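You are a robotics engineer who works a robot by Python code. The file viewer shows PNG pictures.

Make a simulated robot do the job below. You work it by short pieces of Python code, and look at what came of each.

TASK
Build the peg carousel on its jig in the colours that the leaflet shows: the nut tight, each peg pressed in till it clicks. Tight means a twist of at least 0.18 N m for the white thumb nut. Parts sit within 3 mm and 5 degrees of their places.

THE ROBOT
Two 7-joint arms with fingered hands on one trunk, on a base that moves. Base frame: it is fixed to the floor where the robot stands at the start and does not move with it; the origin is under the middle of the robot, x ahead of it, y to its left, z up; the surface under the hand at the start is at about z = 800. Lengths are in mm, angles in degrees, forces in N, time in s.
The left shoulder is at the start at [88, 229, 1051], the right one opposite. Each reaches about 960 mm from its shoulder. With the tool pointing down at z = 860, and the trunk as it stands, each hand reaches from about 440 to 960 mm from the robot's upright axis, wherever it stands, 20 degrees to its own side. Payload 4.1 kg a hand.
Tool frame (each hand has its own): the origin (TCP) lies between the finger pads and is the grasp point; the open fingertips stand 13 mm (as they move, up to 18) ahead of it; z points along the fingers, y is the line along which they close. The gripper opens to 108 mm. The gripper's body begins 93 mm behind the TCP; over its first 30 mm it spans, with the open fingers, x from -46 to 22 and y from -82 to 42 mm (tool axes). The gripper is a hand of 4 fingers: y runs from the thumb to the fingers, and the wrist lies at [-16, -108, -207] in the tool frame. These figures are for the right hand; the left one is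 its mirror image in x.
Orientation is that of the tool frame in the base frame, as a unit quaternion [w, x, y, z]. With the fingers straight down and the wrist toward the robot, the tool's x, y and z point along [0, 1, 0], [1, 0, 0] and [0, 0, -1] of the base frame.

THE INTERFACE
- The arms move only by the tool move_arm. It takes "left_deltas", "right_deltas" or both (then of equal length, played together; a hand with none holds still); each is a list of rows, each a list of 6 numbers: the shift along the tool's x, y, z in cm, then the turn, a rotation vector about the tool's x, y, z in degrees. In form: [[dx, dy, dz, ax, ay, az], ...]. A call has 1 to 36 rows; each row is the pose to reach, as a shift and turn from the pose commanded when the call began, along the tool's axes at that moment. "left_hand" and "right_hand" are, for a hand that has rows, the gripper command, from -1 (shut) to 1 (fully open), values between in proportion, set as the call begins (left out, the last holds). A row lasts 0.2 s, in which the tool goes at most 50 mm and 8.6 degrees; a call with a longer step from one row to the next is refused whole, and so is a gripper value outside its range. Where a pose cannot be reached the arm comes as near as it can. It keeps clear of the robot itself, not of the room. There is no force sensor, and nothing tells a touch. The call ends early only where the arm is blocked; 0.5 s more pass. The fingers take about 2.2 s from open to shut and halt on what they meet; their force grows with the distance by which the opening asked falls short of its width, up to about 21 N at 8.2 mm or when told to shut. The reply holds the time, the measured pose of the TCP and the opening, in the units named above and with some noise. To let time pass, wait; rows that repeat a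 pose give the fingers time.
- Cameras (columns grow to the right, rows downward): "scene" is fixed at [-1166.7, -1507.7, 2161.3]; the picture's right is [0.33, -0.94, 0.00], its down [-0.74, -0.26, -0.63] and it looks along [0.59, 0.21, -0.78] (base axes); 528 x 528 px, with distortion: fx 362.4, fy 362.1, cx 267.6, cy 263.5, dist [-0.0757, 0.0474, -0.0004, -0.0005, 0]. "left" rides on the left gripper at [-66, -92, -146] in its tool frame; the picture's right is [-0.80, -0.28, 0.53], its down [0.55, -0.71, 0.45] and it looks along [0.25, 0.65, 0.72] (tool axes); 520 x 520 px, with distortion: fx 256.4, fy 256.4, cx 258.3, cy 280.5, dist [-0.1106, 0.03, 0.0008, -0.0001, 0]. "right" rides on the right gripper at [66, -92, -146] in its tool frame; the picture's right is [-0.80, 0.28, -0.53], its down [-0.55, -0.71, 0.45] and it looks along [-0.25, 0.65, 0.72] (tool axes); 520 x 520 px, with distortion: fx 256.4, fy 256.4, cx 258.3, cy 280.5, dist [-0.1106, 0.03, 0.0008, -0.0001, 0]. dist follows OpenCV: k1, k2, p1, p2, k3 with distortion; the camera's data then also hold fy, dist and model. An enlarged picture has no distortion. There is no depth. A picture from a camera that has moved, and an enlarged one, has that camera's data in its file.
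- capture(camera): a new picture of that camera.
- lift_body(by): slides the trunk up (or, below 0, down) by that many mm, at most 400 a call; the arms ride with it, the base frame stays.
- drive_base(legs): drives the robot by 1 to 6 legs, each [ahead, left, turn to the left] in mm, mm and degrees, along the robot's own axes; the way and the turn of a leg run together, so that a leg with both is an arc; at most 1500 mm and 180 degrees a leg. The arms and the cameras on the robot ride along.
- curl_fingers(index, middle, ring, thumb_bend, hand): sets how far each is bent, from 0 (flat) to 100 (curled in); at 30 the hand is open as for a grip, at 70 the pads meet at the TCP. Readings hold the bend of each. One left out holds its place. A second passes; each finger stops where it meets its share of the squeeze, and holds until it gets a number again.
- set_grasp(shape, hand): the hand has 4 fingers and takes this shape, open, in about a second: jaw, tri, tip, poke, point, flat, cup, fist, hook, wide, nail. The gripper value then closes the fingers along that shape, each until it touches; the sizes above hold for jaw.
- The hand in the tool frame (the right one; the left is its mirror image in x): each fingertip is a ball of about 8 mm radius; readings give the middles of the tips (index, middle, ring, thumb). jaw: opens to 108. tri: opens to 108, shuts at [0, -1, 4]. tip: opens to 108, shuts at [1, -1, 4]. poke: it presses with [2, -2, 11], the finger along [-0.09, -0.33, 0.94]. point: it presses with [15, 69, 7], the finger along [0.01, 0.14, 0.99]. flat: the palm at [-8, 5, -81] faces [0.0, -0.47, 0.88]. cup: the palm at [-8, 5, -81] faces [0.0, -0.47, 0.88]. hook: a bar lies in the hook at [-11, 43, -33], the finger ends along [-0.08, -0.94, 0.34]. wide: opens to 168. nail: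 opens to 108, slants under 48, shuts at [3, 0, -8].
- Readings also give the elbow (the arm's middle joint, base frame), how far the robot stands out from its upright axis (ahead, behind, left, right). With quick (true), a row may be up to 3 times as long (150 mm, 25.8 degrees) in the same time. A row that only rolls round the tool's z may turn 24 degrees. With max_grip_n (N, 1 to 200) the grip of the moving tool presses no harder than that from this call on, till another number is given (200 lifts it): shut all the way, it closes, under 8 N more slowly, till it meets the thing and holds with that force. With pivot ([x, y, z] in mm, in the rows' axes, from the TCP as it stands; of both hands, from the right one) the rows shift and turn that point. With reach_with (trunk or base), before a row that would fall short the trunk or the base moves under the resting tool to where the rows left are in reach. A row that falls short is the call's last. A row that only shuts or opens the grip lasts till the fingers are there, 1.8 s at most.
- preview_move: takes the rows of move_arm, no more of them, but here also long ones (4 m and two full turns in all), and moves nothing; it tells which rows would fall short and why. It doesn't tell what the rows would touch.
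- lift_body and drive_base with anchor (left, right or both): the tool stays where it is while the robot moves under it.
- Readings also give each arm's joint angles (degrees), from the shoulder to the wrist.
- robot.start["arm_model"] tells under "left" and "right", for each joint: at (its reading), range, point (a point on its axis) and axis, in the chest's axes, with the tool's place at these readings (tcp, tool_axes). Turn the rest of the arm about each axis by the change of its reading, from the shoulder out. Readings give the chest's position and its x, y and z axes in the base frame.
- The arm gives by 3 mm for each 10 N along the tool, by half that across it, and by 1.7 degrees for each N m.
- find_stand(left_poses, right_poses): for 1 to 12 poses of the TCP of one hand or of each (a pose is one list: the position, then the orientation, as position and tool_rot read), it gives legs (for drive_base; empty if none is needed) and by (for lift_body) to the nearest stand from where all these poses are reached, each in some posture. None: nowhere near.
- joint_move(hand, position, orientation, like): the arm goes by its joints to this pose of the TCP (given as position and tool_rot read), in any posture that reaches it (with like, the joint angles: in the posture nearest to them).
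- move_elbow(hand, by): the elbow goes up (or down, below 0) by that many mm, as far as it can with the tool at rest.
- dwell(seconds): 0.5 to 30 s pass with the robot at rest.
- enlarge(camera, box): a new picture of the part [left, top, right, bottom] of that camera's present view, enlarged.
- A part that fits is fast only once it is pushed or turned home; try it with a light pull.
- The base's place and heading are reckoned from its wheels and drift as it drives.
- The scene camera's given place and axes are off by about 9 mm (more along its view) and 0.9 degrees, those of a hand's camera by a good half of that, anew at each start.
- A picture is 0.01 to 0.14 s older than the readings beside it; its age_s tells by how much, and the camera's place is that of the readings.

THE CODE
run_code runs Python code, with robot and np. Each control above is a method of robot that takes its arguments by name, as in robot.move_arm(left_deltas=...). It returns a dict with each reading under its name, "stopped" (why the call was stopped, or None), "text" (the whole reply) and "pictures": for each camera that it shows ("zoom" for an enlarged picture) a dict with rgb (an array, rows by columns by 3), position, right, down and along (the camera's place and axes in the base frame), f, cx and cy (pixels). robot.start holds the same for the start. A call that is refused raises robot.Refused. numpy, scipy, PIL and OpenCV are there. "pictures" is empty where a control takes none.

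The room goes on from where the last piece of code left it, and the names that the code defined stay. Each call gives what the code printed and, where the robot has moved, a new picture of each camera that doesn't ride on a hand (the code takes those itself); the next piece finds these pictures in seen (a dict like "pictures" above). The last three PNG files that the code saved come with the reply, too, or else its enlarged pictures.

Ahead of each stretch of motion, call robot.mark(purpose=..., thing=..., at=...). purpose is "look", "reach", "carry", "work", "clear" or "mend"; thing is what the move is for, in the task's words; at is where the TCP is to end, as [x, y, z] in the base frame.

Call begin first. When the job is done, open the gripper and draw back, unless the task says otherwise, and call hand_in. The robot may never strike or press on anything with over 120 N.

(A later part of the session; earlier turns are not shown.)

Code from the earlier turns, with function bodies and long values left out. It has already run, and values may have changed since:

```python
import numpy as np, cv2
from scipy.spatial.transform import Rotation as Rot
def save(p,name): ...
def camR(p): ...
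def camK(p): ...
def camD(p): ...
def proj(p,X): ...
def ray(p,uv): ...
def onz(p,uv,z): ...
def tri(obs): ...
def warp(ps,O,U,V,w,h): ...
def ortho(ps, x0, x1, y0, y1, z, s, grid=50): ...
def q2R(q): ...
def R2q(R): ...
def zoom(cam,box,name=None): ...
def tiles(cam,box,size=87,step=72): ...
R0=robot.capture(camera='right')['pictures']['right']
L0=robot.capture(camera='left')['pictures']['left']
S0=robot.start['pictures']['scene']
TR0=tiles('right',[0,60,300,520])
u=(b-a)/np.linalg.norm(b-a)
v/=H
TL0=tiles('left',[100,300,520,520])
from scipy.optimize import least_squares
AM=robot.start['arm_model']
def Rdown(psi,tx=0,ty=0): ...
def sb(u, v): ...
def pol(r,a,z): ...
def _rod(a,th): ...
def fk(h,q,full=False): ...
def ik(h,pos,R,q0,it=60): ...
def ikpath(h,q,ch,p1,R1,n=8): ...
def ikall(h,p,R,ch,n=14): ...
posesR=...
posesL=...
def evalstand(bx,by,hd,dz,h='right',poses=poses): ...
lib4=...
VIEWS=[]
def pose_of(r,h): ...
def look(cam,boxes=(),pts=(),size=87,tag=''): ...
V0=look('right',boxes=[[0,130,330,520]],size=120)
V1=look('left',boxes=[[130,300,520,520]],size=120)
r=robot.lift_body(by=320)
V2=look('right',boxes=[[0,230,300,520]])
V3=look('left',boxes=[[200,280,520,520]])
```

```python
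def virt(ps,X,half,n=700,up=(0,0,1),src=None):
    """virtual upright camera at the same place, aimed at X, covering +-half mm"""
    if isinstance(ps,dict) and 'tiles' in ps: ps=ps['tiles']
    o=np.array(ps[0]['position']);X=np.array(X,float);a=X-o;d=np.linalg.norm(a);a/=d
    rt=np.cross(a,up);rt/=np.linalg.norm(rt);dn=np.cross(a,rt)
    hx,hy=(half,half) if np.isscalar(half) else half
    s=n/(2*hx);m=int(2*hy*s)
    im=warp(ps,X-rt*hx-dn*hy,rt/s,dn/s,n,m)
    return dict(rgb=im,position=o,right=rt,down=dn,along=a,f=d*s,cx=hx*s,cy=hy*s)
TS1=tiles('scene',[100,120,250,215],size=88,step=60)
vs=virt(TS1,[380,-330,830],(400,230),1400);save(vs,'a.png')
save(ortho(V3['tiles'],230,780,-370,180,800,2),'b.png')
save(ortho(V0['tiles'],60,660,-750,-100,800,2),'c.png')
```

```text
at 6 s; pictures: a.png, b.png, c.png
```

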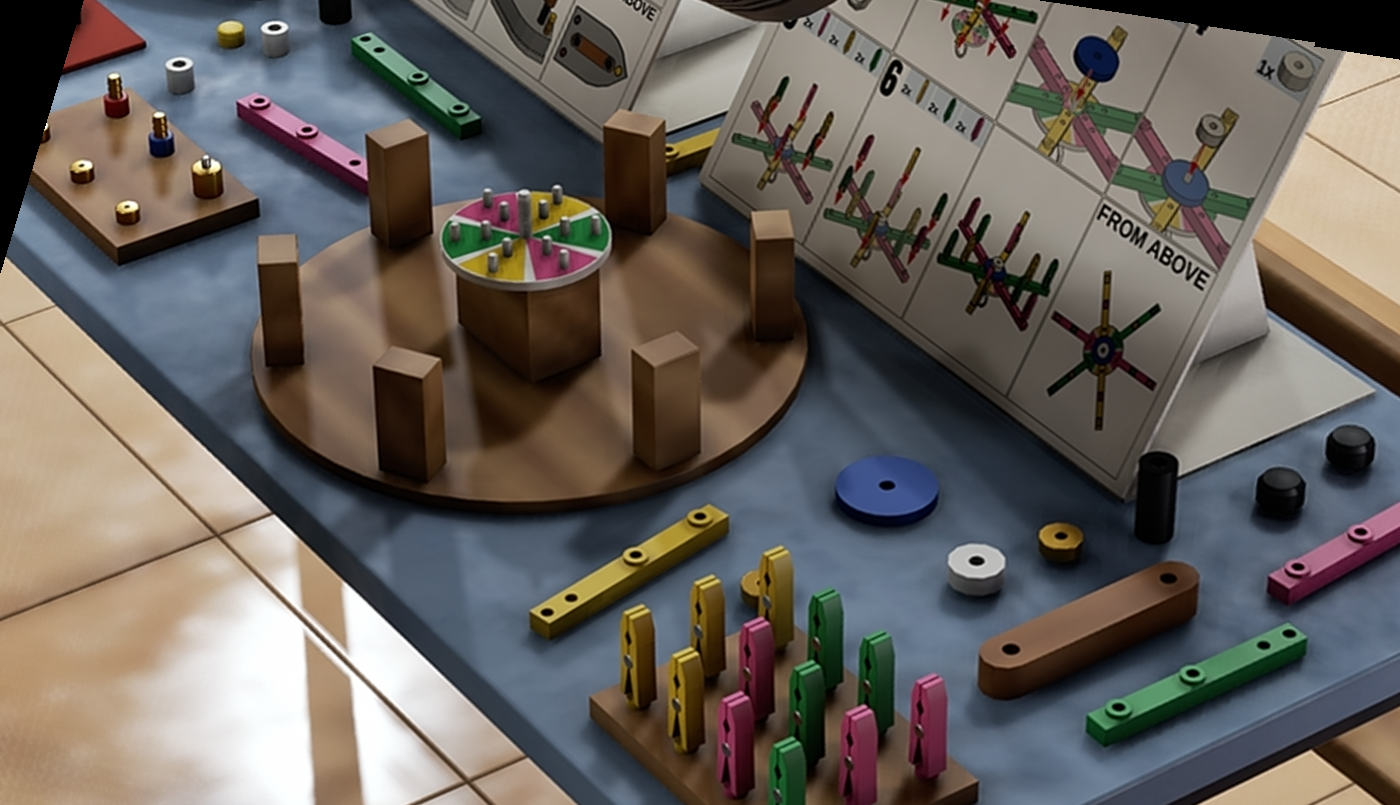

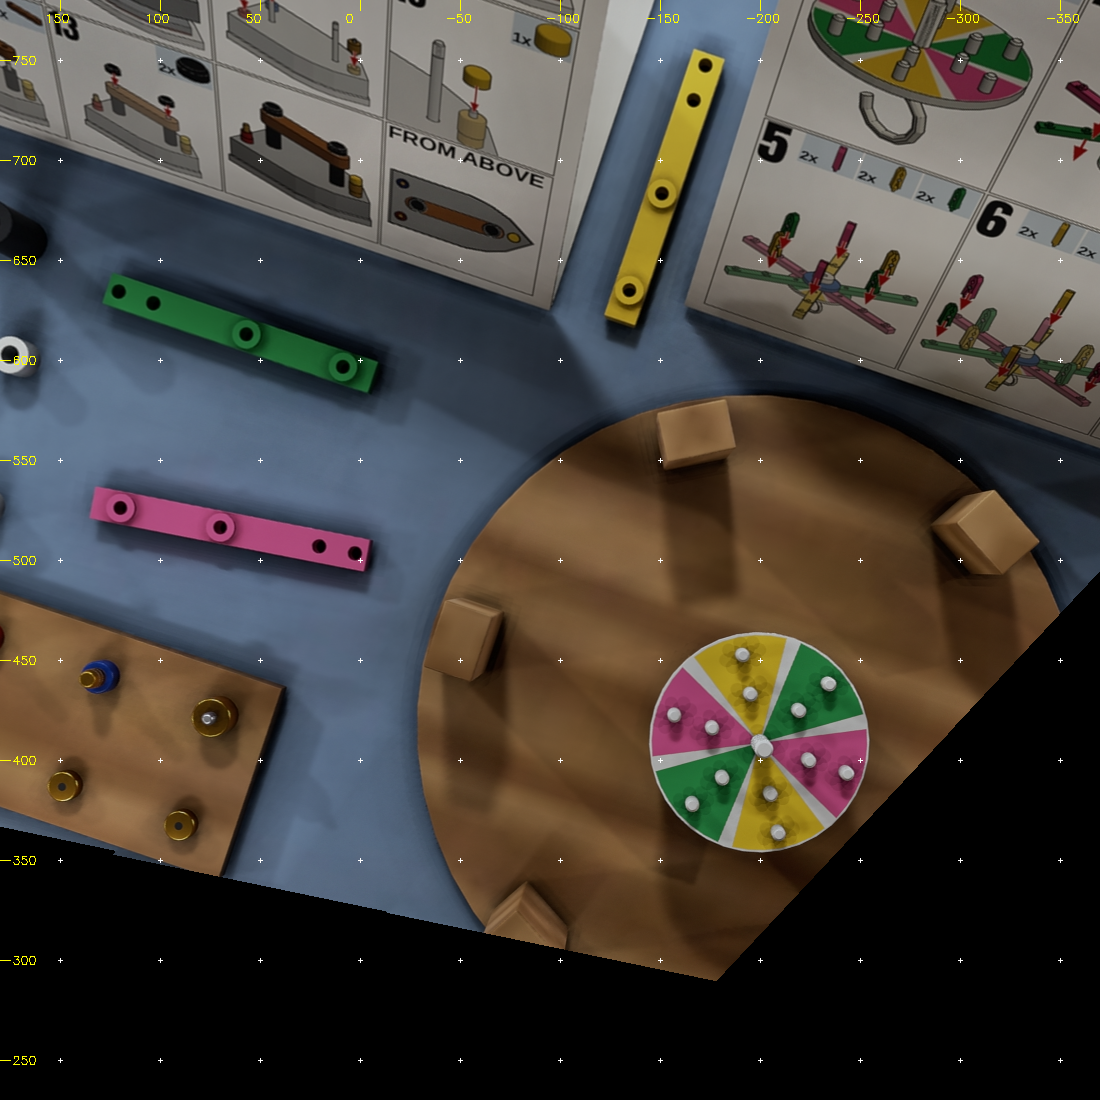

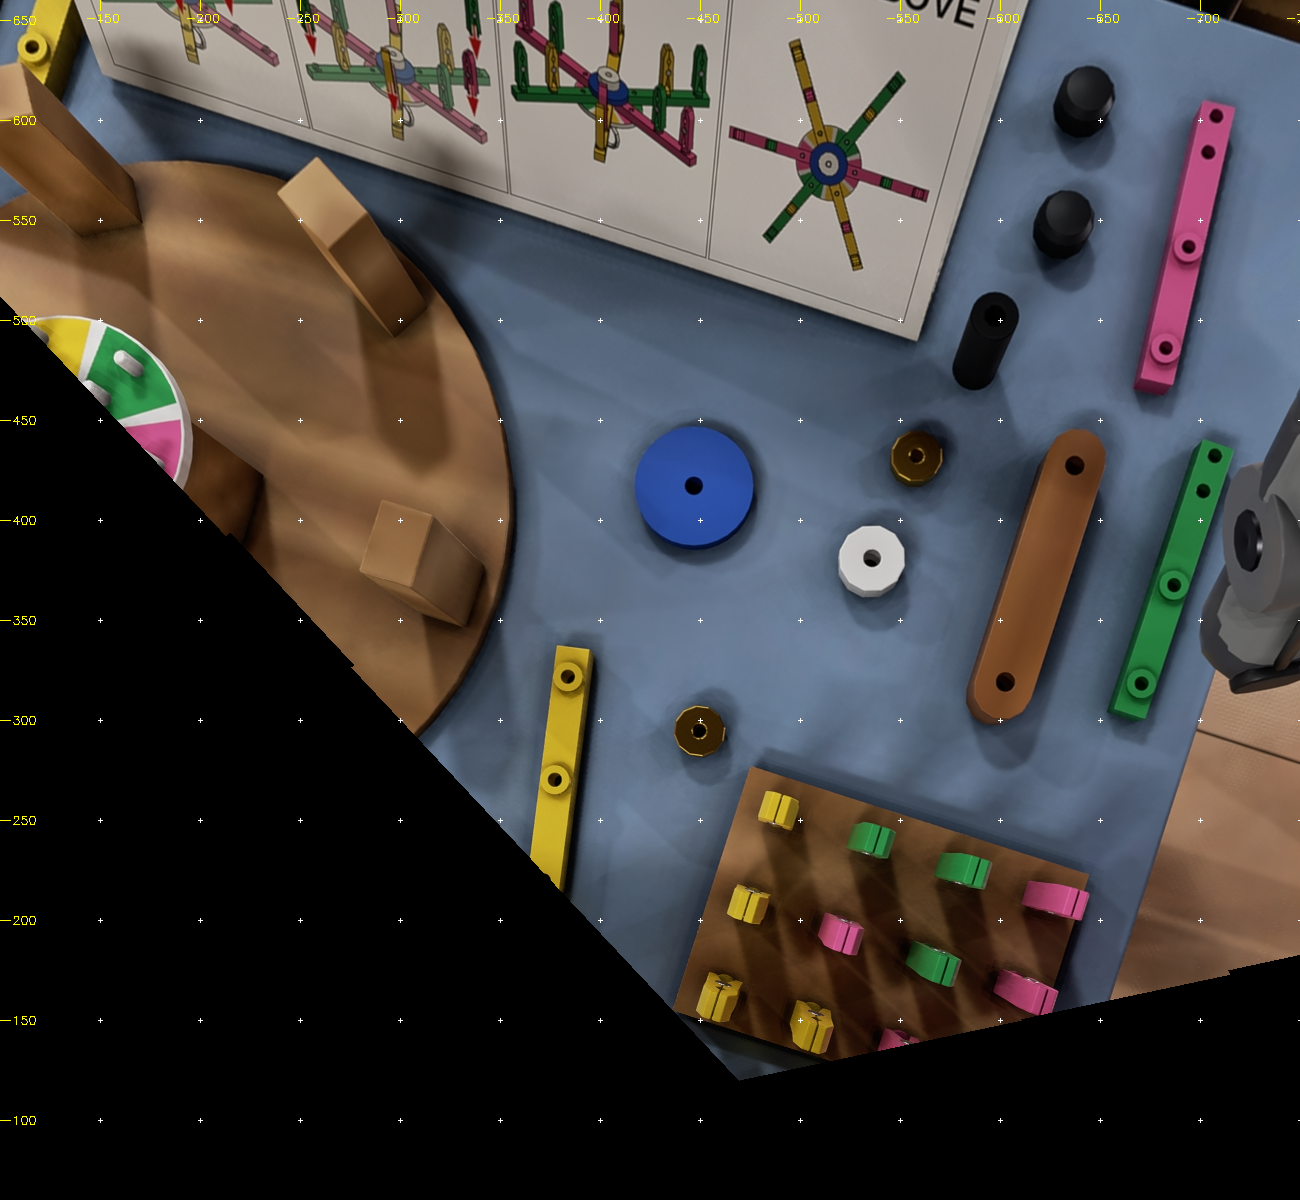

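```python
lib5=r'''
import scipy.sparse as sp, scipy.sparse.linalg as spl
from scipy.ndimage import map_coordinates, gaussian_filter, gaussian_filter1d
def orth(R):
    U,_,Vt=np.linalg.svd(R);return U@Vt
def skew(a): return np.array([[0,-a[2],a[1]],[a[2],0,-a[0]],[-a[1],a[0],0]])
def expR(v): return Rot.from_rotvec(v).as_matrix()
def logR(R): return Rot.from_matrix(R).as_rotvec()
def initview(V,sp_=0.7,sr=0.12):
    f=V['full'];Rm,pm=NOM[V['cam']]
    Rt=orth(camR(f).T)@Rm.T;pt=np.array(f['position'])-Rt@pm
    V.update(Rt0=Rt,pt0=pt,Rt=Rt.copy(),pt=pt.copy(),sp=sp_,sr=np.radians(sr))
def campose(V):
    Rm,pm=HE[V['cam']];return V['Rt']@Rm,V['pt']+V['Rt']@pm
def fix(V,p):
    Rc,pc=campose(V);q=dict(p);q.update(position=pc,right=Rc[:,0],down=Rc[:,1],along=Rc[:,2]);return q
def ctiles(V,X=None,m=150):
    ts=[fix(V,t) for t in V['tiles']]
    if X is not None:
        o=[]
        for t in ts:
            u=proj(t,X)
            if -m<u[0]<520+m and -m<u[1]<520+m:o.append(t)
        ts=o
    return ts
def addobs(V,name,P,sig_mm):
    Rc,pc=campose(V);d=Rc.T@(P-pc);n=np.linalg.norm(d)
    OBS[(V['id'],name)]=(d/n,max(sig_mm/n,2.0e-4))
def basis(n):
    n=np.array(n,float);n/=np.linalg.norm(n)
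    a=np.cross(n,[0,0,1.]) if abs(n[2])<0.99 else np.array([0,-1.,0]);a/=np.linalg.norm(a);return a,np.cross(a,n)*1.0
def patch(V,X,n,half,s):
    a,b=basis(n);ts=ctiles(V,X,250)
    if not ts:return None
    N=int(round(half*s))
    return warp(ts,X-a*N/s-b*N/s,a/s,b/s,2*N+1,2*N+1)
def fitcircle(g,c,r,w,sign=1,minfrac=0.6):
    th=np.linspace(0,2*np.pi,72,endpoint=False);c=np.array(c,float)
    for it in range(3):
        rr=np.arange(r-w,r+w+.01,.25)
        pr=map_coordinates(g,[c[1]+np.outer(np.sin(th),rr),c[0]+np.outer(np.cos(th),rr)],order=1,mode='nearest')
        gr=np.gradient(pr,axis=1)*sign;k=gr.argmax(1);mx=gr.max(1)
        ok=(k>0)&(k<len(rr)-1)&(mx>0.15*np.percentile(mx,75))
        P=c+np.c_[np.cos(th),np.sin(th)]*rr[k][:,None]
        if ok.sum()<20:return None
        s=least_squares(lambda x:np.hypot(*(P[ok]-x[:2]).T)-x[2],[c[0],c[1],r],loss='cauchy',f_scale=0.7)
        c=s.x[:2];r=s.x[2];w=max(w*.6,3)
    e=np.abs(s.fun);fr=(e<1.5).sum()/72
    return (c,r,fr,float(np.median(e))) if fr>=minfrac else None
def findhole(V,X,r,search=3,n=(0,0,1),dbg=None,minfrac=0.6,sign=1):
    s=10;half=r+search+3;im=patch(V,X,n,half,s)
    if im is None:return None
    g=im.max(2).astype(np.float32);N=g.shape[0]//2
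    if g[N,N]==0 and (g==0).mean()>.3:return None
    g=gaussian_filter(g,1.2)
    M=int((r+1.5)*s);yy,xx=np.mgrid[-M:M+1,-M:M+1];T=(sign*np.clip((np.hypot(xx,yy)-r*s)/3,-1,1)).astype(np.float32)
    cc=cv2.matchTemplate(g,T,cv2.TM_CCOEFF_NORMED);_,mx,_,loc=cv2.minMaxLoc(cc)
    f=fitcircle(g,[loc[0]+M,loc[1]+M],r*s,7,sign,minfrac) if mx>0.55 else None
    if f is not None and abs(f[1]/s-r)>0.55:f=None
    if dbg is not None:
        d=im.copy()
        if f is not None:cv2.circle(d,(int(f[0][0]*16),int(f[0][1]*16)),int(f[1]*16),(0,255,255),1,cv2.LINE_AA,4)
        dbg.append(cv2.resize(d,(110,110)))
    if f is None:return None
    a,b=basis(n);return X+a*(f[0][0]-N)/s+b*(f[0][1]-N)/s,f[1]/s,f[2]
def findpatch(V,L,search=3):
    Vr=VIEWS[L['ref']];Rc,pc=campose(Vr);d=Rc@L['d'];X=pc+d*((L['X']-pc)@d);s=4;h=L['h']
    Rc2,pc2=campose(V);w=pc2-X
    if w@L['n']/np.linalg.norm(w)<0.3:return None
    B=patch(V,X,L['n'],h+search,s)
    if B is None or (B.max(2)==0).mean()>0.05:return None
    A=patch(Vr,X,L['n'],h,s)
    ga=gaussian_filter(A.astype(np.float32).mean(2),1.2);gb=gaussian_filter(B.astype(np.float32).mean(2),1.2)
    cc=cv2.matchTemplate(gb,ga,cv2.TM_CCOEFF_NORMED);_,mx,_,(j,i)=cv2.minMaxLoc(cc)
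    if mx<0.9 or not(0<i<cc.shape[0]-1 and 0<j<cc.shape[1]-1):return None
    c=cc[i-1:i+2,j-1:j+2].astype(float);gx=(c[1,2]-c[1,0])/2;gy=(c[2,1]-c[0,1])/2
    H=np.array([[c[1,2]+c[1,0]-2*c[1,1],(c[2,2]+c[0,0]-c[0,2]-c[2,0])/4],[0,c[2,1]+c[0,1]-2*c[1,1]]]);H[1,0]=H[0,1]
    dd=-np.linalg.solve(H,[gx,gy])
    if np.abs(dd).max()>1.2:return None
    a,b=basis(L['n']);N=cc.shape[0]//2
    return X+a*(j+dd[0]-N)/s+b*(i+dd[1]-N)/s
def inview(V,X,m=4):
    f=fix(V,V['full']);Y=camR(f)@(X-f['position'])
    if Y[2]<20 or np.hypot(Y[0],Y[1])/Y[2]>1.6:return False
    u=proj(f,X);return m<u[0]<520-m and m<u[1]<520-m
def measure(V,search=3,names=None,dbg=None):
    k=0
    for name,L in LM.items():
        if names is not None and name not in names:continue
        if not(L.get('t0',-9)<=V['id']<=L.get('t1',1e9)) or L.get('ref')==V['id'] or not inview(V,L['X']):continue
        if L['type']=='hole':
            f=findhole(V,L['X'],L['r'],search,dbg=dbg)
            if f is None: OBS.pop((V['id'],name),None);continue
            addobs(V,name,f[0],0.08);L.setdefault('rs',{})[V['id']]=round(f[1],2);k+=1
        elif L['type']=='patch':
            P=findpatch(V,L,search)
            if P is None: OBS.pop((V['id'],name),None);continue
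            addobs(V,name,P,0.08);k+=1
    return k
def BA(iters=6,verbose=True):
    names=list(LM);li={n:i for i,n in enumerate(names)};nv=len(VIEWS);oL=12+6*nv;N=oL+3*len(names);hi={'right':0,'left':6}
    for it in range(iters):
        H=np.zeros((N,N));g=np.zeros(N);RES={}
        def add(idx,J,r):
            H[np.ix_(idx,idx)]+=J.T@J;g[idx]+=J.T@r
        for h in HE:
            o=hi[h];w=np.r_[[1/3.5]*3,[1/np.radians(.4)]*3]
            add(np.arange(o,o+6),np.diag(w),w*np.r_[HE[h][1]-NOM[h][1],logR(HE[h][0]@NOM[h][0].T)])
        for h,ax,val,sg in HEP:
            add(np.array([hi[h]+ax]),np.array([[1/sg]]),np.array([(HE[h][1][ax]-val)/sg]))
        for V in VIEWS:
            o=12+6*V['id'];w=np.r_[[1/V['sp']]*3,[1/V['sr']]*3]
            add(np.arange(o,o+6),np.diag(w),w*np.r_[V['pt']-V['pt0'],logR(V['Rt']@V['Rt0'].T)])
        for n in names:
            L=LM[n];o=oL+3*li[n];w=1/np.array(L.get('sig',[50,50,20.]))
            add(np.arange(o,o+3),np.diag(w),w*(L['X']-L['X0']))
        for a,b,dz,sg in ZLINK:
            if a in li and b in li: add(np.array([oL+3*li[a]+2,oL+3*li[b]+2]),np.array([[1,-1.]])/sg,np.array([(LM[a]['X'][2]-LM[b]['X'][2]-dz)/sg]))
        for (vid,n),(d,sg) in OBS.items():
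            if n not in li:continue
            V=VIEWS[vid];Rm,pm=HE[V['cam']];Rt=V['Rt'];X=LM[n]['X']
            W=X-V['pt'];Z=Rt.T@W-pm;Y=Rm.T@Z;D=np.linalg.norm(Y)
            e1=np.cross(d,[0,1,0]);e1/=np.linalg.norm(e1);E=np.array([e1,np.cross(d,e1)])/D
            r=E@Y;RES[(vid,n)]=(np.linalg.norm(r)*D,np.linalg.norm(r)/sg)
            c=2.0 if it>=iters//2 else 10.
            w=1/sg/np.sqrt(1+(np.linalg.norm(r)/sg/c)**2)
            A=E@Rm.T;B=A@Rt.T
            J=np.hstack([-A,A@skew(Z),-B,B@skew(W),B])*w
            o=hi[V['cam']];ov=12+6*vid;ol=oL+3*li[n]
            add(np.r_[o:o+6,ov:ov+6,ol:ol+3],J,r*w)
        dx=-np.linalg.solve(H,g)
        for h in HE:o=hi[h];HE[h]=(expR(dx[o+3:o+6])@HE[h][0],HE[h][1]+dx[o:o+3])
        for V in VIEWS:o=12+6*V['id'];V['pt']=V['pt']+dx[o:o+3];V['Rt']=expR(dx[o+3:o+6])@V['Rt']
        for n in names:o=oL+3*li[n];LM[n]['X']=LM[n]['X']+dx[o:o+3]
    Cv=np.sqrt(np.diag(np.linalg.inv(H)))
    for V in VIEWS:V['sd']=Cv[12+6*V['id']:18+6*V['id']]
    for n in names:LM[n]['sd']=Cv[oL+3*li[n]:oL+3*li[n]+3]
    if verbose:
        e=np.array(list(RES.values()));print('BA n',len(e),'median mm %.3f'%np.median(e[:,0]),'bad',[(k,round(v[0],1)) for k,v in RES.items() if v[1]>6][:8])
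        for h in HE:print(' ',h,'dp',HE[h][1]-NOM[h][1],'+-',Cv[hi[h]:hi[h]+3],'dr',np.degrees(logR(HE[h][0]@NOM[h][0].T)),'+-',np.degrees(Cv[hi[h]+3:hi[h]+6]))
    return RES
def addlm(name,X,type='hole',**k):
    LM[name]=dict(X=np.array(X,float),X0=np.array(X,float),type=type,**k)
def addpatch(name,V,X,n,h=10):
    Rc,pc=campose(V);d=Rc.T@(X-pc);addlm(name,X,'patch',n=np.array(n,float),h=h,ref=V['id'],d=d/np.linalg.norm(d));addobs(V,name,np.array(X),0.08)
def sheet(ims,w=12):
    ims=list(ims)+[np.zeros_like(ims[0])]*(-len(ims)%w)
    return np.vstack([np.hstack(ims[i:i+w]) for i in range(0,len(ims),w)])
'''
open('lib5.py','w').write(lib5); exec(lib5)
# nominal mounts
rd={'right':[(R0,[423.0,-524.9,1150.0],[-0.002,0.706,0.708,0.001]),(V0['full'],[323.5,-556.2,1149.4],[-0.002,0.706,0.708,0.002]),(V2['full'],[325.6,-555.3,1468.8],[-0.002,0.706,0.708,0.0])],
'left':[(L0,[673.4,-41.9,1186.3],[-0.001,0.707,0.707,-0.001]),(V1['full'],[571.9,-70.9,1186.4],[-0.001,0.706,0.708,0.002]),(V3['full'],[575.2,-70.6,1504.6],[-0.001,0.706,0.708,0.001])]}
NOM={}
for h in rd:
    Rs=[q2R(q).T@camR(f).T for f,p,q in rd[h]];ps=[q2R(q).T@(f['position']-p) for f,p,q in rd[h]]
    NOM[h]=(orth(np.mean(Rs,0)),np.mean(ps,0));print(h,np.array(ps),NOM[h][0].T.round(4))
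print(r['left_tool_rot'],r['left_position'])
```

```text
right [[  65.98  -92.12 -145.09]
 [  65.79  -91.92 -146.63]
 [  65.58  -92.23 -147.45]] [[-0.8   0.28 -0.53]
 [-0.55 -0.71  0.45]
 [-0.25  0.65  0.72]]
left [[ -65.7   -91.22 -147.04]
 [ -64.62  -89.98 -147.5 ]
 [ -66.22  -90.79 -148.69]] [[-0.8  -0.28  0.53]
 [ 0.55 -0.71  0.45]
 [ 0.25  0.65  0.72]]
[-0.001, 0.706, 0.708, 0.001] [575.2, -70.6, 1504.6]
at 6 s; pictures: none, as the robot has not moved
```

```python
for h in rd:
    for f,p,q in rd[h]: print(h,f['position'],f['along'].tolist(),f['right'].tolist())
print(robot.capture(camera='right')['pictures']['right']['position'], robot.capture(camera='right')['taken'])
NOM['right']=(NOM['right'][0],np.array([66,-92,-146.]));NOM['left']=(NOM['left'][0],np.array([-66,-92,-146.]))
HE={h:(NOM[h][0].copy(),NOM[h][1].copy()) for h in NOM};HEP=[];ZLINK=[];OBS={};LM={}
V4=dict(cam='right',full=R0,tiles=TR0,id=4,tag='pre');V5=dict(cam='left',full=L0,tiles=TL0,id=5,tag='pre');VIEWS+= [V4,V5]
for V in VIEWS[:4]:initview(V)
for V in VIEWS[4:]:initview(V,3,.3)
def fromortho(V,x,y,z): # point seen at (x,y) in a z=800 ortho of view V, lifted to height z
    o=V['full']['position'];P=np.array([x,y,800.]);return o+(P-o)*(z-o[2])/(800-o[2])
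def oc(j,i):return 660-i/2,-100-j/2
def ob(j,i):return 780-i/2,180-j/2
bars={'P2':(V0,oc,[(1216,116),(1208,152),(1188,246),(1165,348)]),'G2':(V0,oc,[(1214,456),(1203,491),(1174,585),(1141,683)]),
'Y2':(V0,oc,[(539,1000-38),(543,925),(555,779),(567,677)]),
'Y1':(V3,ob,[(705,65),(693,100),(661,193),(629,290)]),'G1':(V3,ob,[(118,291),(153,303),(246,334),(343,367)]),'P1':(V3,ob,[(355,553),(319,546),(220,527),(120,508)])}
bars['Y2'][2][0]=(538,912);bars['Y2'][2][1]=(542,876)
for b,(V,o,px) in bars.items():
    for k,p in enumerate(px): addlm(f'{b}_{k}',fromortho(V,*o(*p),812 if k<2 else 815),r=3.4)
for n,p,z,r_ in [('cap',(694,485),808,4.4),('nut',(872,558),813,4.2),('h1',(1074,465),818,4.4),('h2',(1005,682),818,4.4)]:
    addlm(n,fromortho(V0,*oc(*p),z),r=r_)
# leaflet patches
nrm=np.cross(v,u) if False else None
a_=onz(R0,[43,205],802);b_=onz(R0,[185,367],802);u_=(b_-a_)/np.linalg.norm(b_-a_);c_=np.array([761.086,-202.66,1065.571]);v_=(a_-c_)/np.linalg.norm(a_-c_);n_=np.cross(v_,u_);print(n_)
k=0
for px in [(90,230),(610,230),(1120,230),(1630,230),(90,900),(610,900),(1100,860),(1680,880),(310,520),(830,590),(1335,660),(1845,660),(310,1300),(820,1300),(1330,1220),(1843,1216),(200,100),(900,100),(1500,100),(120,1340),(500,1360),(1020,1380),(1510,1280),(1740,1390),(1950,1390),(2000,880),(630,1340),(1140,1250)]:
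    X=c_+u_*(px[0]/5-5)+v_*(px[1]/5-5);addpatch(f'lf{k}',V4,X,n_,12);k+=1
dbg=[]
for V in VIEWS: print(V['id'],V['cam'],measure(V,search=9,dbg=dbg))
RES=BA()
for V in VIEWS: print(V['id'],V['cam'],measure(V,search=4))
RES=BA()
for n,L in LM.items():
    if L['type']=='hole':print(n,L['X'],L['sd'],L.get('rs'))
for V in VIEWS:print(V['id'],V['pt']-V['pt0'],np.degrees(logR(V['Rt']@V['Rt0'].T)))
```

```text
right [ 330.9 -459.8 1295.5] [0.6477, -0.2481, -0.7204] [0.284, -0.7987, 0.5305]
right [ 231.4 -491.5 1296.4] [0.6495, -0.2461, -0.7195] [0.2835, -0.7995, 0.5295]
right [ 233.6 -490.4 1616.7] [0.6462, -0.2475, -0.7218] [0.2861, -0.7983, 0.5298]
left [ 582.6 -107.6 1333.6] [0.6484, 0.2513, -0.7187] [-0.2821, -0.7974, -0.5334]
left [ 481.9 -136.4 1333.5] [0.6504, 0.2501, -0.7173] [-0.2814, -0.7978, -0.5333]
left [ 484.6 -137.5 1653.1] [0.6467, 0.2521, -0.7199] [-0.2821, -0.7978, -0.5328]
[ 233.6 -490.4 1616.7] 
[-0.82  0.27  0.5 ]
0 right 37
1 left 15
2 right 40
3 left 18
4 right 12
5 left 13
BA n 163 median mm 0.022 bad []
  right dp [ 0.26 -1.17  3.55] +- [2.6  2.58 2.08] dr [-0.15 -0.13  0.33] +- [0.16 0.15 0.26]
  left dp [ 0.36  1.97 -3.49] +- [2.6  2.59 2.08] dr [ 0.72 -0.02 -0.51] +- [0.17 0.18 0.26]
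0 right 38
1 left 15
2 right 40
3 left 27
4 right 12
5 left 11
BA n 173 median mm 0.018 bad []
  right dp [ 0.19 -1.08  3.51] +- [2.55 2.56 2.06] dr [-0.14 -0.12  0.34] +- [0.16 0.15 0.26]
  left dp [ 0.43  1.87 -3.48] +- [2.54 2.57 2.05] dr [ 0.71 -0.03 -0.5 ] +- [0.17 0.17 0.26]
P2_0 [ 590.76 -705.2   811.16] [3.24 2.91 2.33] {0: np.float64(3.26), 2: np.float64(3.35), 4: np.float64(3.46)}
P2_1 [ 573.21 -701.15  811.08] [3.22 2.89 2.32] {0: np.float64(3.37), 2: np.float64(3.35), 4: np.float64(3.45)}
P2_2 [ 525.56 -690.18  813.71] [3.18 2.83 2.29] {0: np.float64(3.26), 2: np.float64(3.28), 4: np.float64(3.36)}
P2_3 [ 476.62 -678.71  813.82] [3.15 2.79 2.36] {0: np.float64(3.3), 2: np.float64(3.32)}
G2_0 [ 425.79 -703.52  810.36] [3.21 2.8  2.41] {0: np.float64(3.43), 2: np.float64(3.41)}
G2_1 [ 408.57 -697.59  810.62] [3.17 2.78 2.29] {0: np.float64(3.45), 2: np.float64(3.43), 4: np.float64(3.45)}
G2_2 [ 362.1  -681.99  813.43] [3.13 2.78 2.29] {0: np.float64(3.35), 2: np.float64(3.32), 4: np.float64(3.4)}
G2_3 [ 314.62 -665.98  813.3 ] [3.1  2.79 2.3 ] {0: np.float64(3.37), 2: np.float64(3.35), 4: np.float64(3.44)}
Y2_0 [ 203.21 -373.54  811.97] [ 2.83  4.05 19.96] {2: np.float64(3.48)}
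Y2_1 [ 221.05 -375.91  811.96] [ 2.74  3.99 19.97] {2: np.float64(3.48)}
Y2_2 [ 269.85 -382.06  812.57] [2.73 2.77 3.07] {0: np.float64(3.4), 2: np.float64(3.36)}
Y2_3 [ 319.46 -388.81  813.47] [2.71 2.7  2.17] {0: np.float64(3.39), 2: np.float64(3.36), 4: np.float64(3.45)}
Y1_0 [ 735.26 -169.49  812.46] [2.97 3.09 3.55] {3: np.float64(3.44), 5: np.float64(3.48)}
Y1_1 [ 718.11 -163.85  812.51] [2.85 3.04 2.41] {1: np.float64(3.46), 3: np.float64(3.43), 5: np.float64(3.48)}
Y1_2 [ 671.61 -148.59  814.88] [2.85 2.95 2.22] {1: np.float64(3.34), 2: np.float64(3.25), 3: np.float64(3.33), 5: np.float64(3.4)}
Y1_3 [ 624.08 -132.96  814.4 ] [2.85 2.87 2.16] {0: np.float64(3.29), 1: np.float64(3.37), 2: np.float64(3.29), 3: np.float64(3.37), 4: np.float64(3.36), 5: np.float64(3.42)}
G1_0 [621.78 119.61 810.65] [3.35 3.02 2.99] {3: np.float64(3.46), 5: np.float64(3.53)}
G1_1 [616.18 102.47 810.53] [3.3  2.97 2.64] {1: np.float64(3.45), 3: np.float64(3.48), 5: np.float64(3.53)}
G1_2 [600.85  55.69 813.69] [3.18 2.91 2.52] {1: np.float64(3.37), 3: np.float64(3.37), 5: np.float64(3.44)}
G1_3 [585.23   7.96 813.84] [3.07 2.86 2.43] {1: np.float64(3.38), 3: np.float64(3.37), 5: np.float64(3.44)}
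P1_0 [493.4    1.9  810.76] [3.05 2.77 2.43] {1: np.float64(3.49), 3: np.float64(3.46), 5: np.float64(3.49)}
P1_1 [496.67  19.69 810.59] [3.08 2.79 2.45] {1: np.float64(3.48), 3: np.float64(3.47), 5: np.float64(3.5)}
P1_2 [505.61  68.09 813.31] [3.19 2.85 2.9 ] {1: np.float64(3.37), 3: np.float64(3.36)}
P1_3 [514.75 117.6  812.91] [3.32 2.88 2.87] {1: np.float64(3.36), 3: np.float64(3.36)}
cap [ 413.94 -449.59  806.6 ] [2.77 2.68 2.17] {0: np.float64(4.42), 2: np.float64(4.45), 4: np.float64(4.49)}
nut [ 375.52 -535.93  814.73] [2.86 2.7  2.2 ] {0: np.float64(4.25), 2: np.float64(4.23), 4: np.float64(4.3)}
h1 [ 417.43 -632.27  820.25] [3.02 2.73 2.23] {0: np.float64(4.56), 2: np.float64(4.58), 4: np.float64(4.61)}
h2 [ 314.53 -598.53  820.33] [2.95 2.74 2.25] {0: np.float64(4.59), 2: np.float64(4.57), 4: np.float64(4.61)}
0 [ 0.11  0.13 -0.26] [-0.03  0.03 -0.02]
1 [-0.   -0.09  0.38] [-0.    0.05  0.06]
2 [-0.22 -0.06  0.08] [ 0.02 -0.05 -0.  ]
3 [-0.03  0.1  -0.21] [ 0.01  0.02 -0.  ]
4 [ 1.15 -0.99  0.61] [-0.04 -0.02 -0.05]
5 [ 1.84  0.1  -0.6 ] [-0.08  0.02 -0.07]
at 6 s; pictures: none, as the robot has not moved
```

```python
lib6=r'''
from scipy.interpolate import CubicSpline, PchipInterpolator
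def yaw(R): return np.degrees(np.arctan2(R[1,1],R[0,1]))
def mkpath(h,wps,v=42,w=7.5,blend=40,ease=True,start=None,n=None):
    """wps: list of (pos,R). Rounded corners, eased ends. Returns list of (pos,R), one a row."""
    p0,R0=start or CMD[h];P=[np.array(p0,float)]+[np.array(p,float) for p,_ in wps];Rs=[R0]+[R for _,R in wps]
    pts=[];qs=[];T=[0]
    for i in range(len(P)-1):
        rv=logR(Rs[i+1]@Rs[i].T);T.append(T[-1]+max(np.linalg.norm(P[i+1]-P[i]),np.degrees(np.linalg.norm(rv))*v/w,1e-3))
    L=T[-1];M=max(int(L/0.5),20);s=np.linspace(0,L,M+1)
    Q=np.array([Rot.from_matrix(R).as_quat() for R in Rs])
    for i in range(1,len(Q)):
        if Q[i]@Q[i-1]<0:Q[i]*=-1
    from scipy.spatial.transform import Slerp
    X=np.c_[np.array([np.interp(s,T,np.array(P)[:,k]) for k in range(3)]).T]
    q=Slerp(T,Rot.from_quat(Q))(np.clip(s,0,L)).as_quat()
    for i in range(1,len(q)):
        if q[i]@q[i-1]<0:q[i]*=-1
    Y=np.c_[X,q];k=int(min(blend,L/2.2)/(L/M))
    if len(wps)>1 and k>1:
        Z=np.vstack([2*Y[0]-Y[k:0:-1],Y,2*Y[-1]-Y[-2:-k-2:-1]]);ker=np.hanning(2*k+1);ker/=ker.sum()
        Y=np.array([np.convolve(Z[:,j],ker,'valid') for j in range(7)]).T
    if n is None:n=max(1,int(np.ceil(L/v+(1.5 if ease and L>v*.7 else 0))))
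    t=(np.arange(n)+.5);sp_=np.minimum(1,np.minimum(t,n-t)/1.5+.0) if ease and n>2 else np.ones(n)
    ss=np.cumsum(sp_)/sp_.sum()*L
    out=[]
    for x in ss:
        y=np.array([np.interp(x,s,Y[:,j]) for j in range(7)]);out.append((y[:3],Rot.from_quat(y[3:]).as_matrix()))
    out[-1]=(P[-1],Rs[-1]);return out
def torows(h,path):
    p0,R0=CMD[h];return [[float(x) for x in np.r_[R0.T@(p-p0)/10,np.degrees(logR(R0.T@R))].round(4)] for p,R in path]
def gval(w): return float(np.clip(w/54-1,-1,1))
def rep(r,h):
    p,R=pose_of(r,h);pc,Rc=CMD[h]
    print(f"{h} t={r['clock']} stop={r['stopped']} p={p} err={p-pc} rot_err={np.degrees(logR(R@Rc.T))} w={r[h+'_gripper_width']} q={np.round(r[h+'_joint angles']).astype(int).tolist()} tips={r[h+'_fingertips'][0]},{r[h+'_fingertips'][3]} chz={r['chest position'][2]}")
def run(h,path,w=None,quiet=False,**kw):
    global LAST
    for i in range(0,len(path),36):
        a={h+'_deltas':torows(h,path[i:i+36])}
        if w is not None and i==0:a[h+'_hand']=gval(w)
        r=robot.move_arm(**a,**kw);LAST=r;CMD[h]=path[min(i+36,len(path))-1]
        if r['stopped']:
            print('STOPPED',r['stopped']);rep(r,h);CMD[h]=pose_of(r,h);return r
    if not quiet:rep(r,h)
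    return r
def go(h,wps,w=None,v=42,wv=7.5,blend=40,ease=True,n=None,**kw): return run(h,mkpath(h,wps,v,wv,blend,ease,n=n),w,**kw)
def prev(h,wps,**k):
    path=mkpath(h,wps,**k)
    if len(path)>36:path=[path[int(i)] for i in np.linspace(0,len(path)-1,36)]
    r=robot.preview_move(**{h+'_deltas':torows(h,path)});print(len(path),'rows:',r['text']);return r
def mark(purpose,thing,at): robot.mark(purpose=purpose,thing=thing,at=[round(float(x),1) for x in at])
def cover(cam,full,pts,size,margin):
    uv=[proj(full,X) for X in pts if (np.array(X)-full['position'])@full['along']>0.5*np.linalg.norm(np.array(X)-full['position'])]
    uv=[u for u in uv if 0<u[0]<520 and 0<u[1]<520];boxes=[]
    while uv:
        U=np.array(uv);best=None
        u0=U[np.argmin(U[:,0]+U[:,1])];hw=size/2-margin
        for dx in np.linspace(-hw,hw,5):
            for dy in np.linspace(-hw,hw,5):
                c=u0+[dx*.98,dy*.98];m=(np.abs(U-c)<=hw).all(1)
                if best is None or m.sum()>best[0].sum():best=(m,c)
        m=best[0];c=(U[m].min(0)+U[m].max(0))/2
        x=int(np.clip(c[0]-size/2,0,520-size));y=int(np.clip(c[1]-size/2,0,520-size));boxes.append([x,y,x+size,y+size]);uv=list(U[~m])
    return boxes
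def see(h,pts=(),boxes=(),size=110,search=4,ba=True,verbose=False,tag='',sync=True):
    full=robot.capture(camera=h)['pictures'][h]
    V=dict(cam=h,full=full,tiles=[],tag=tag,id=len(VIEWS),r={k:v for k,v in LAST.items() if k!='pictures'});initview(V);VIEWS.append(V)
    P=[L['X'] for L in LM.values() if L.get('t0',-9)<=V['id']<=L.get('t1',1e9)]+list(pts)
    for b in cover(h,fix(V,full),P,size,14):V['tiles'].append(zoom(h,b))
    for b in boxes:V['tiles']+=tiles(h,b,size=size,step=int(size*.85))
    k=measure(V,search)
    if ba:
        BA(4,False);k=measure(V,1.5);RES=BA(4,verbose)
        e=[v[0] for kk,v in RES.items() if kk[0]==V['id']]
        print(f"view {V['id']} {h} n={k} med={np.median(e) if e else -1:.3f} tcp={V['pt']} yaw={yaw(V['Rt']):.2f} tilt={np.degrees(V['Rt'][:2,2])} vs_given={V['pt']-V['pt0']} vs_cmd={V['pt']-CMD[h][0]} {np.degrees(logR(V['Rt']@CMD[h][1].T))}")
        if sync:CMD[h]=(V['pt'].copy(),V['Rt'].copy())
    return V
'''
open('lib6.py','w').write(lib6); exec(lib6)
LAST=r
CMD={'right':(V2['pt'].copy(),V2['Rt'].copy()),'left':(V3['pt'].copy(),V3['Rt'].copy())}
def barpose(b):
    a=LM[b+'_2']['X'];c=LM[b+'_3']['X'];h0=LM[b+'_0']['X']
    d=(c-h0)[:2];d/=np.linalg.norm(d);return a,np.r_[d,0]   # inner socket, outward direction
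a,d=barpose('Y2');g=a-10*d;psi=np.degrees(np.arctan2(d[1],d[0]))+90;print(g,psi)
rr=prev('right',[([g[0],g[1],1000],Rdown(psi))]);print(rr.keys())
rr=prev('right',[([g[0],g[1],1000],Rdown(psi)),([g[0],g[1],812],Rdown(psi)),([g[0],g[1],930],Rdown(psi)),(pol(80,10,900),Rdown(100))])
```

```text
[ 259.94 -380.76  812.57] 82.51617995808446
14 rows: every row is in reach
right fingertips at the last pose, as now bent (base frame): [[259.0, -318.0, 996.0], [278.0, -320.0, 996.0], [296.0, -322.0, 1000.0], [259.0, -441.0, 998.0]]
dict_keys(['stopped', 'text', 'every row is in reach', 'right fingertips at the last pose, as now bent (base frame)', 'pictures'])
29 rows: every row is in reach
right fingertips at the last pose, as now bent (base frame): [[476.0, -117.0, 896.0], [494.0, -113.0, 896.0], [512.0, -110.0, 900.0], [512.0, -235.0, 898.0]]
at 6 s; pictures: scene
```

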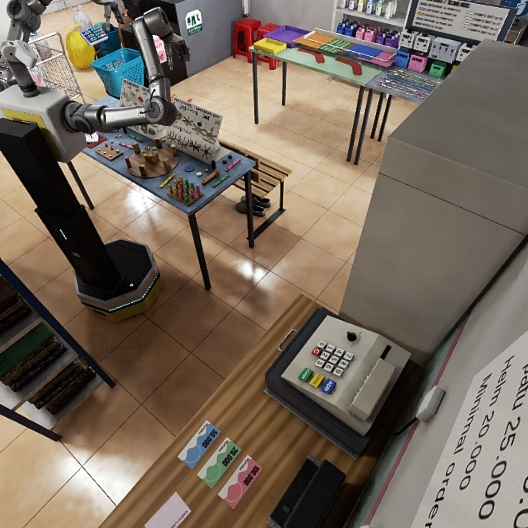

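```python
mark("reach","yellow arm",[g[0],g[1],809])
r=robot.set_grasp(shape='tip',hand='right');print(r['right_fingertips'],r['right_bend'])
go('right',[([g[0],g[1],960],Rdown(psi))],w=34)
print(LAST['right_fingertips'],LAST['right_elbow'])
V=see('right',search=8,verbose=True,boxes=[[200,220,330,400]])
save(V['full'],'a.png')
```

```text
[[0.5, 61.6, 2.8], [-9.0, -3.1, -48.7], [-28.4, -8.1, -54.8], [-7.2, -61.5, 2.0]] [31.0, 92.0, 92.0, 31.0]
right t=11.0 stop=None p=[ 261.4 -379.9  959.9] err=[ 1.46  0.86 -0.1 ] rot_err=[-0.11  0.01 -0.08] w=34.8 q=[-12, 49, 8, 134, 85, -90, -50] tips=[-0.6, 23.9, 3.2],[-1.9, -26.2, 3.4] chz=1337.2
[[-0.6, 23.9, 3.2], [-9.6, -3.8, -51.2], [-26.8, -7.1, -60.0], [-1.9, -26.2, 3.4]] [-67.2, -559.7, 1088.6]
BA n 187 median mm 0.019 bad []
  right dp [-1.98 -2.78  3.3 ] +- [0.84 0.84 1.92] dr [ 0.04 -0.09  0.36] +- [0.1  0.1  0.23]
  left dp [-1.59 -0.15 -3.65] +- [1.87 1.94 2.  ] dr [ 0.85  0.01 -0.5 ] +- [0.14 0.14 0.24]
view 6 right n=14 med=0.012 tcp=[ 259.92 -380.21  960.97] yaw=82.70 tilt=[-0.15 -0.02] vs_given=[ 0.2  -0.01 -0.32] vs_cmd=[-0.02  0.55  0.97] [-0.02  0.15  0.19]
at 11 s; pictures: scene, a.png
```

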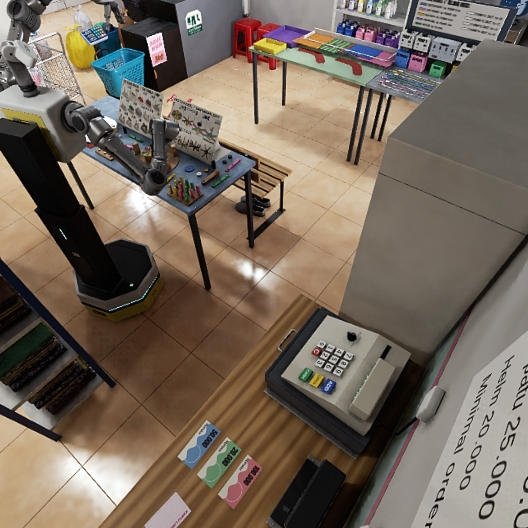

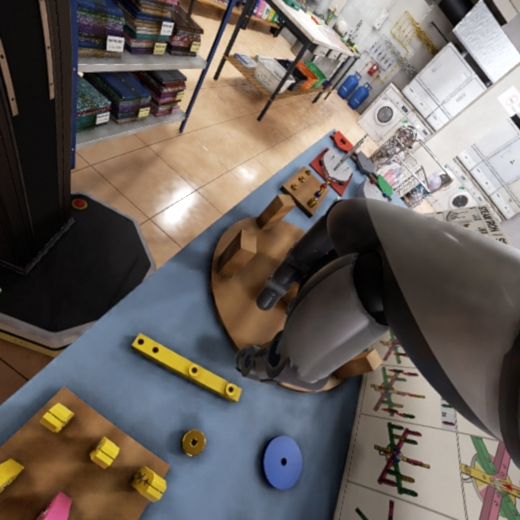

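```python
def more(V,pts=(),boxes=(),size=87):
    h=V['cam'];f=fix(V,V['full'])
    for b in cover(h,f,list(pts),size,14):V['tiles'].append(zoom(h,b))
    for b in boxes:V['tiles']+=tiles(h,b,size=size,step=int(size*.85))
def vv(V,X,half,n=700,up=(0,0,1)): return virt(ctiles(V),X,half,n,up)
def draw(p,pts,col=(0,255,255),size=7):
    im=p['rgb']
    for X in pts:
        u=proj(p,X)
        if np.all(np.isfinite(u)) and np.abs(u).max()<5000: cv2.drawMarker(im,(int(round(u[0])),int(round(u[1]))),col,cv2.MARKER_CROSS,size,1)
def dline(p,pts,col=(0,255,255),closed=False):
    u=proj(p,np.array(pts,float))
    if np.all(np.isfinite(u)):cv2.polylines(p['rgb'],[np.round(u*16).astype(np.int32)],closed,col,1,cv2.LINE_AA,4)
def circ(X,r,n=40): th=np.linspace(0,2*np.pi,n);return np.array(X)+r*np.c_[np.cos(th),np.sin(th),0*th]
def dball(p,X,r,col=(0,255,0)):
    a=np.array(X)-p['position'];a/=np.linalg.norm(a);e1,e2=basis(a);th=np.linspace(0,2*np.pi,40);dline(p,X+r*(np.outer(np.cos(th),e1)+np.outer(np.sin(th),e2)),col)
more(V,boxes=[[0,320,310,520],[210,200,340,330]])
tips=[V['pt']+V['Rt']@np.array(t) for t in LAST['right_fingertips']]
p=vv(V,(tips[0]+tips[3])/2,45,700)
for t in (tips[0],tips[3]):dball(p,t,8)
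a,d=barpose('Y2');nn=np.array([-d[1],d[0],0])
p2=vv(V,a-5*d,(80,40),1400)
top=a[2]-3
for z in [top,top-12]:dline(p2,[a+d*s+nn*t+[0,0,z-a[2]] for s,t in [(-74,8),(61,8),(61,-8),(-74,-8)]],closed=True)
p3=vv(V,[200,-490,850],80,700,up=(1,0,0))
save(np.vstack([np.hstack([p['rgb'],p3['rgb']]),p2['rgb']]),'a.png')
for k in range(4):print(LM[f'Y2_{k}']['X'])
```

```text
[ 199.6  -375.15  811.52]
[ 217.46 -377.55  811.6 ]
[ 266.15 -383.99  814.36]
[ 315.79 -390.58  814.26]
at 11 s; pictures: a.png
```

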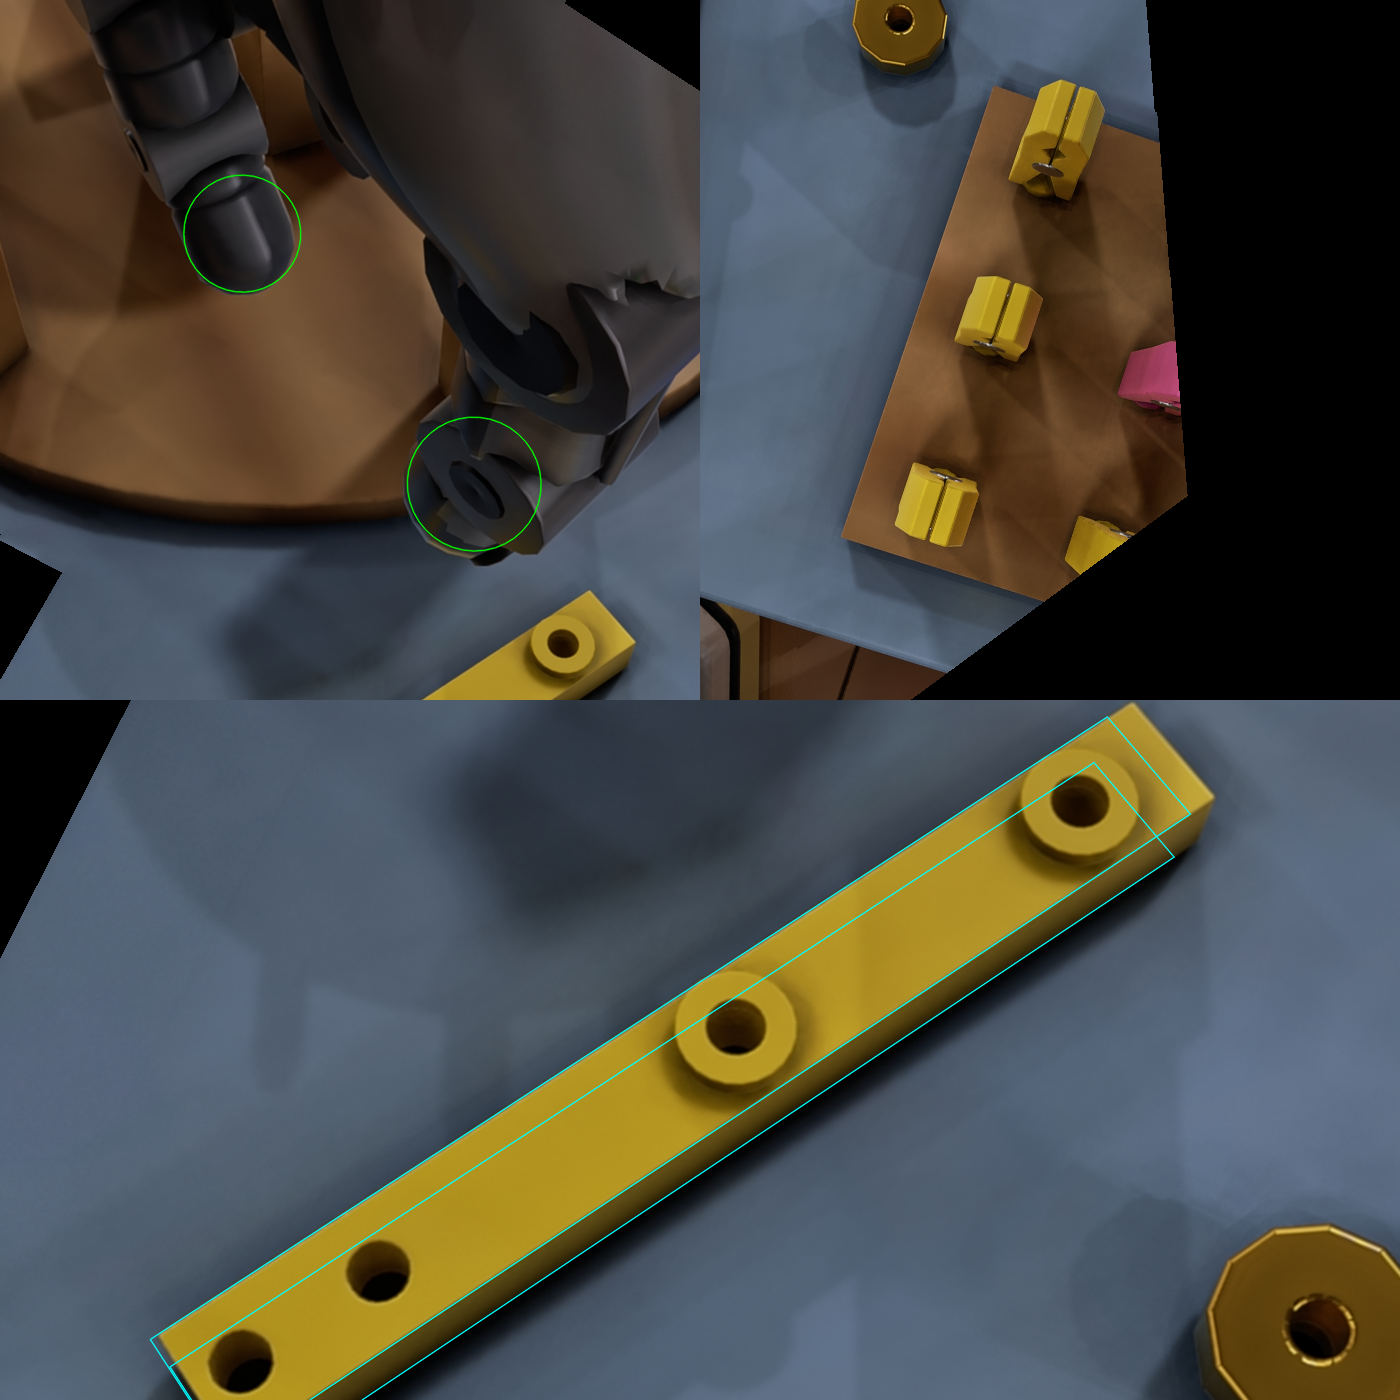

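```python
a,d=barpose('Y2');g=a-5*d;psi=np.degrees(np.arctan2(d[1],d[0]))+90
def gpose(c,psi,off=(-0.8,-1.0,3.4),R=None):
    R=Rdown(psi) if R is None else R
    return np.array(c)-R@np.array(off),R
zb=a[2]-3-12
P=gpose([g[0],g[1],zb+9.0],psi);print(P[0])
mark("reach","yellow arm",P[0])
go('right',[P],w=28,v=35)
V=see('right',verbose=True,boxes=[[170,230,340,400]])
def showtips(V,half=45,n=700,extra=None):
    h=V['cam'];tips=[V['pt']+V['Rt']@np.array(t) for t in V['r'][h+'_fingertips']]
    p=vv(V,(tips[0]+tips[3])/2 if extra is None else extra,half,n)
    for t in (tips[0],tips[3]):dball(p,t,8)
    return p
save(showtips(V,60,900),'a.png')
```

```text
[ 260.53 -382.24  811.76]
right t=12.7 stop=None p=[ 260.5 -381.9  812.4] err=[-0.03  0.34  0.64] rot_err=[-0.03 -0.46 -0.34] w=27.7 q=[-13, 40, -4, 117, 72, -81, -67] tips=[-0.6, 20.8, 4.2],[-0.6, -21.6, 2.4] chz=1338.6
BA n 191 median mm 0.018 bad []
  right dp [-2.1  -2.91  3.15] +- [0.77 0.78 1.89] dr [ 0.04 -0.09  0.36] +- [0.09 0.09 0.23]
  left dp [-1.58 -0.13 -3.77] +- [1.84 1.93 1.99] dr [ 0.85  0.01 -0.5 ] +- [0.14 0.14 0.24]
view 7 right n=4 med=0.008 tcp=[ 260.41 -382.49  813.  ] yaw=82.23 tilt=[ 0.22 -0.11] vs_given=[ 0.28 -0.04  0.23] vs_cmd=[-0.13 -0.26  1.24] [-0.11 -0.22 -0.2 ]
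at 13 s; pictures: scene, a.png
```

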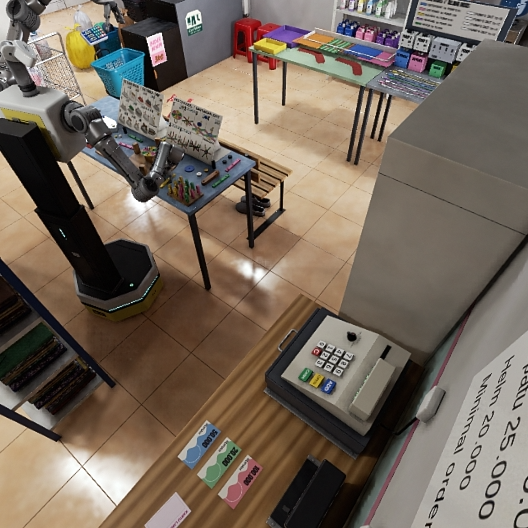

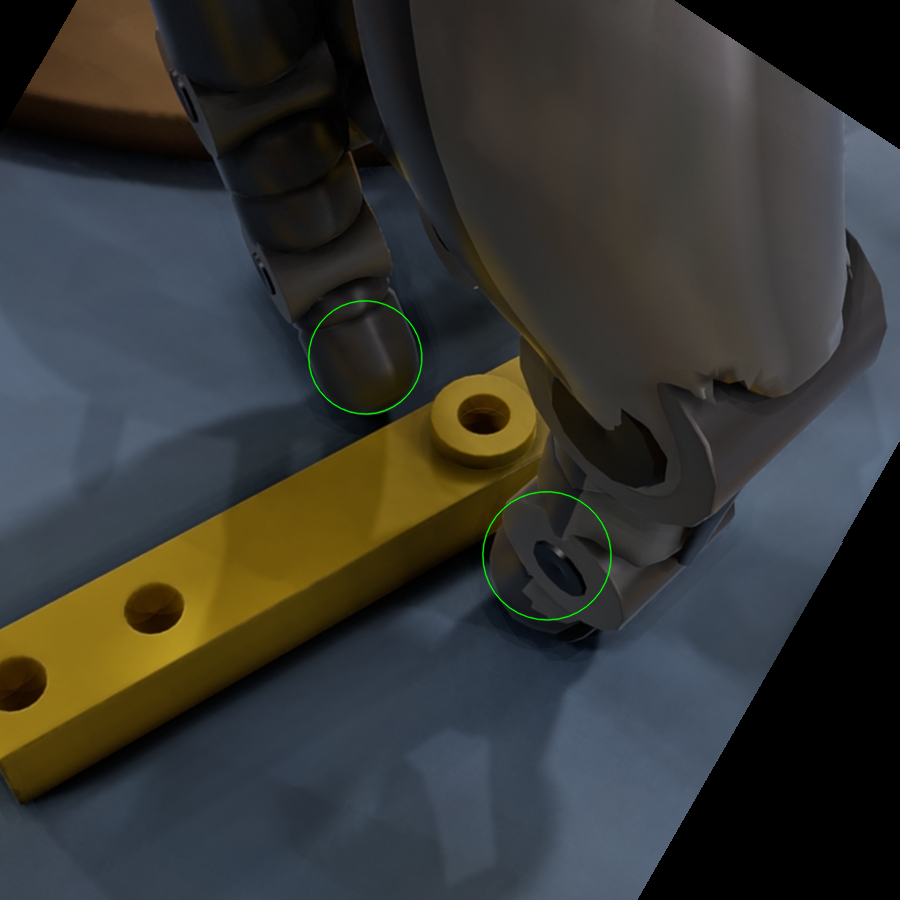

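```python
def hold(h,n=1,w=None,**k): return run(h,[CMD[h]]*n,w,**k)
hold('right',1,w=0)
print(LAST['right_fingertips'],LAST['right_bend'])
for k in range(4):LM[f'Y2_{k}']['t1']=V['id']
V=see('right',boxes=[[130,230,340,400]],sync=False)
save(showtips(V,60,900),'a.png')
for k in range(3):
    f=findhole(V,LM[f'Y2_{k}']['X'],3.4);print(None if f is None else f[0]-LM[f'Y2_{k}']['X'])
```

```text
right t=13.4 stop=None p=[ 261.2 -381.2  812.1] err=[ 0.79  1.29 -0.9 ] rot_err=[ 0.31 -0.13 -0.14] w=17.2 q=[-13, 40, -4, 117, 72, -81, -67] tips=[-0.2, 18.3, 5.1],[0.3, -16.9, 2.6] chz=1338.4
[[-0.2, 18.3, 5.1], [-9.2, -4.1, -50.2], [-26.6, -7.8, -59.9], [0.3, -16.9, 2.6]] [61.0, 93.0, 95.0, 64.0]
view 8 right n=1 med=0.005 tcp=[ 260.69 -380.61  814.34] yaw=82.32 tilt=[0.33 0.45] vs_given=[-0.16 -0.21 -0.27] vs_cmd=[0.28 1.88 1.34] [ 0.55 -0.1   0.09]
[0.15 5.41 0.  ]
[0.14 5.15 0.  ]
[0.11 4.39 0.  ]
at 14 s; pictures: scene, a.png
```

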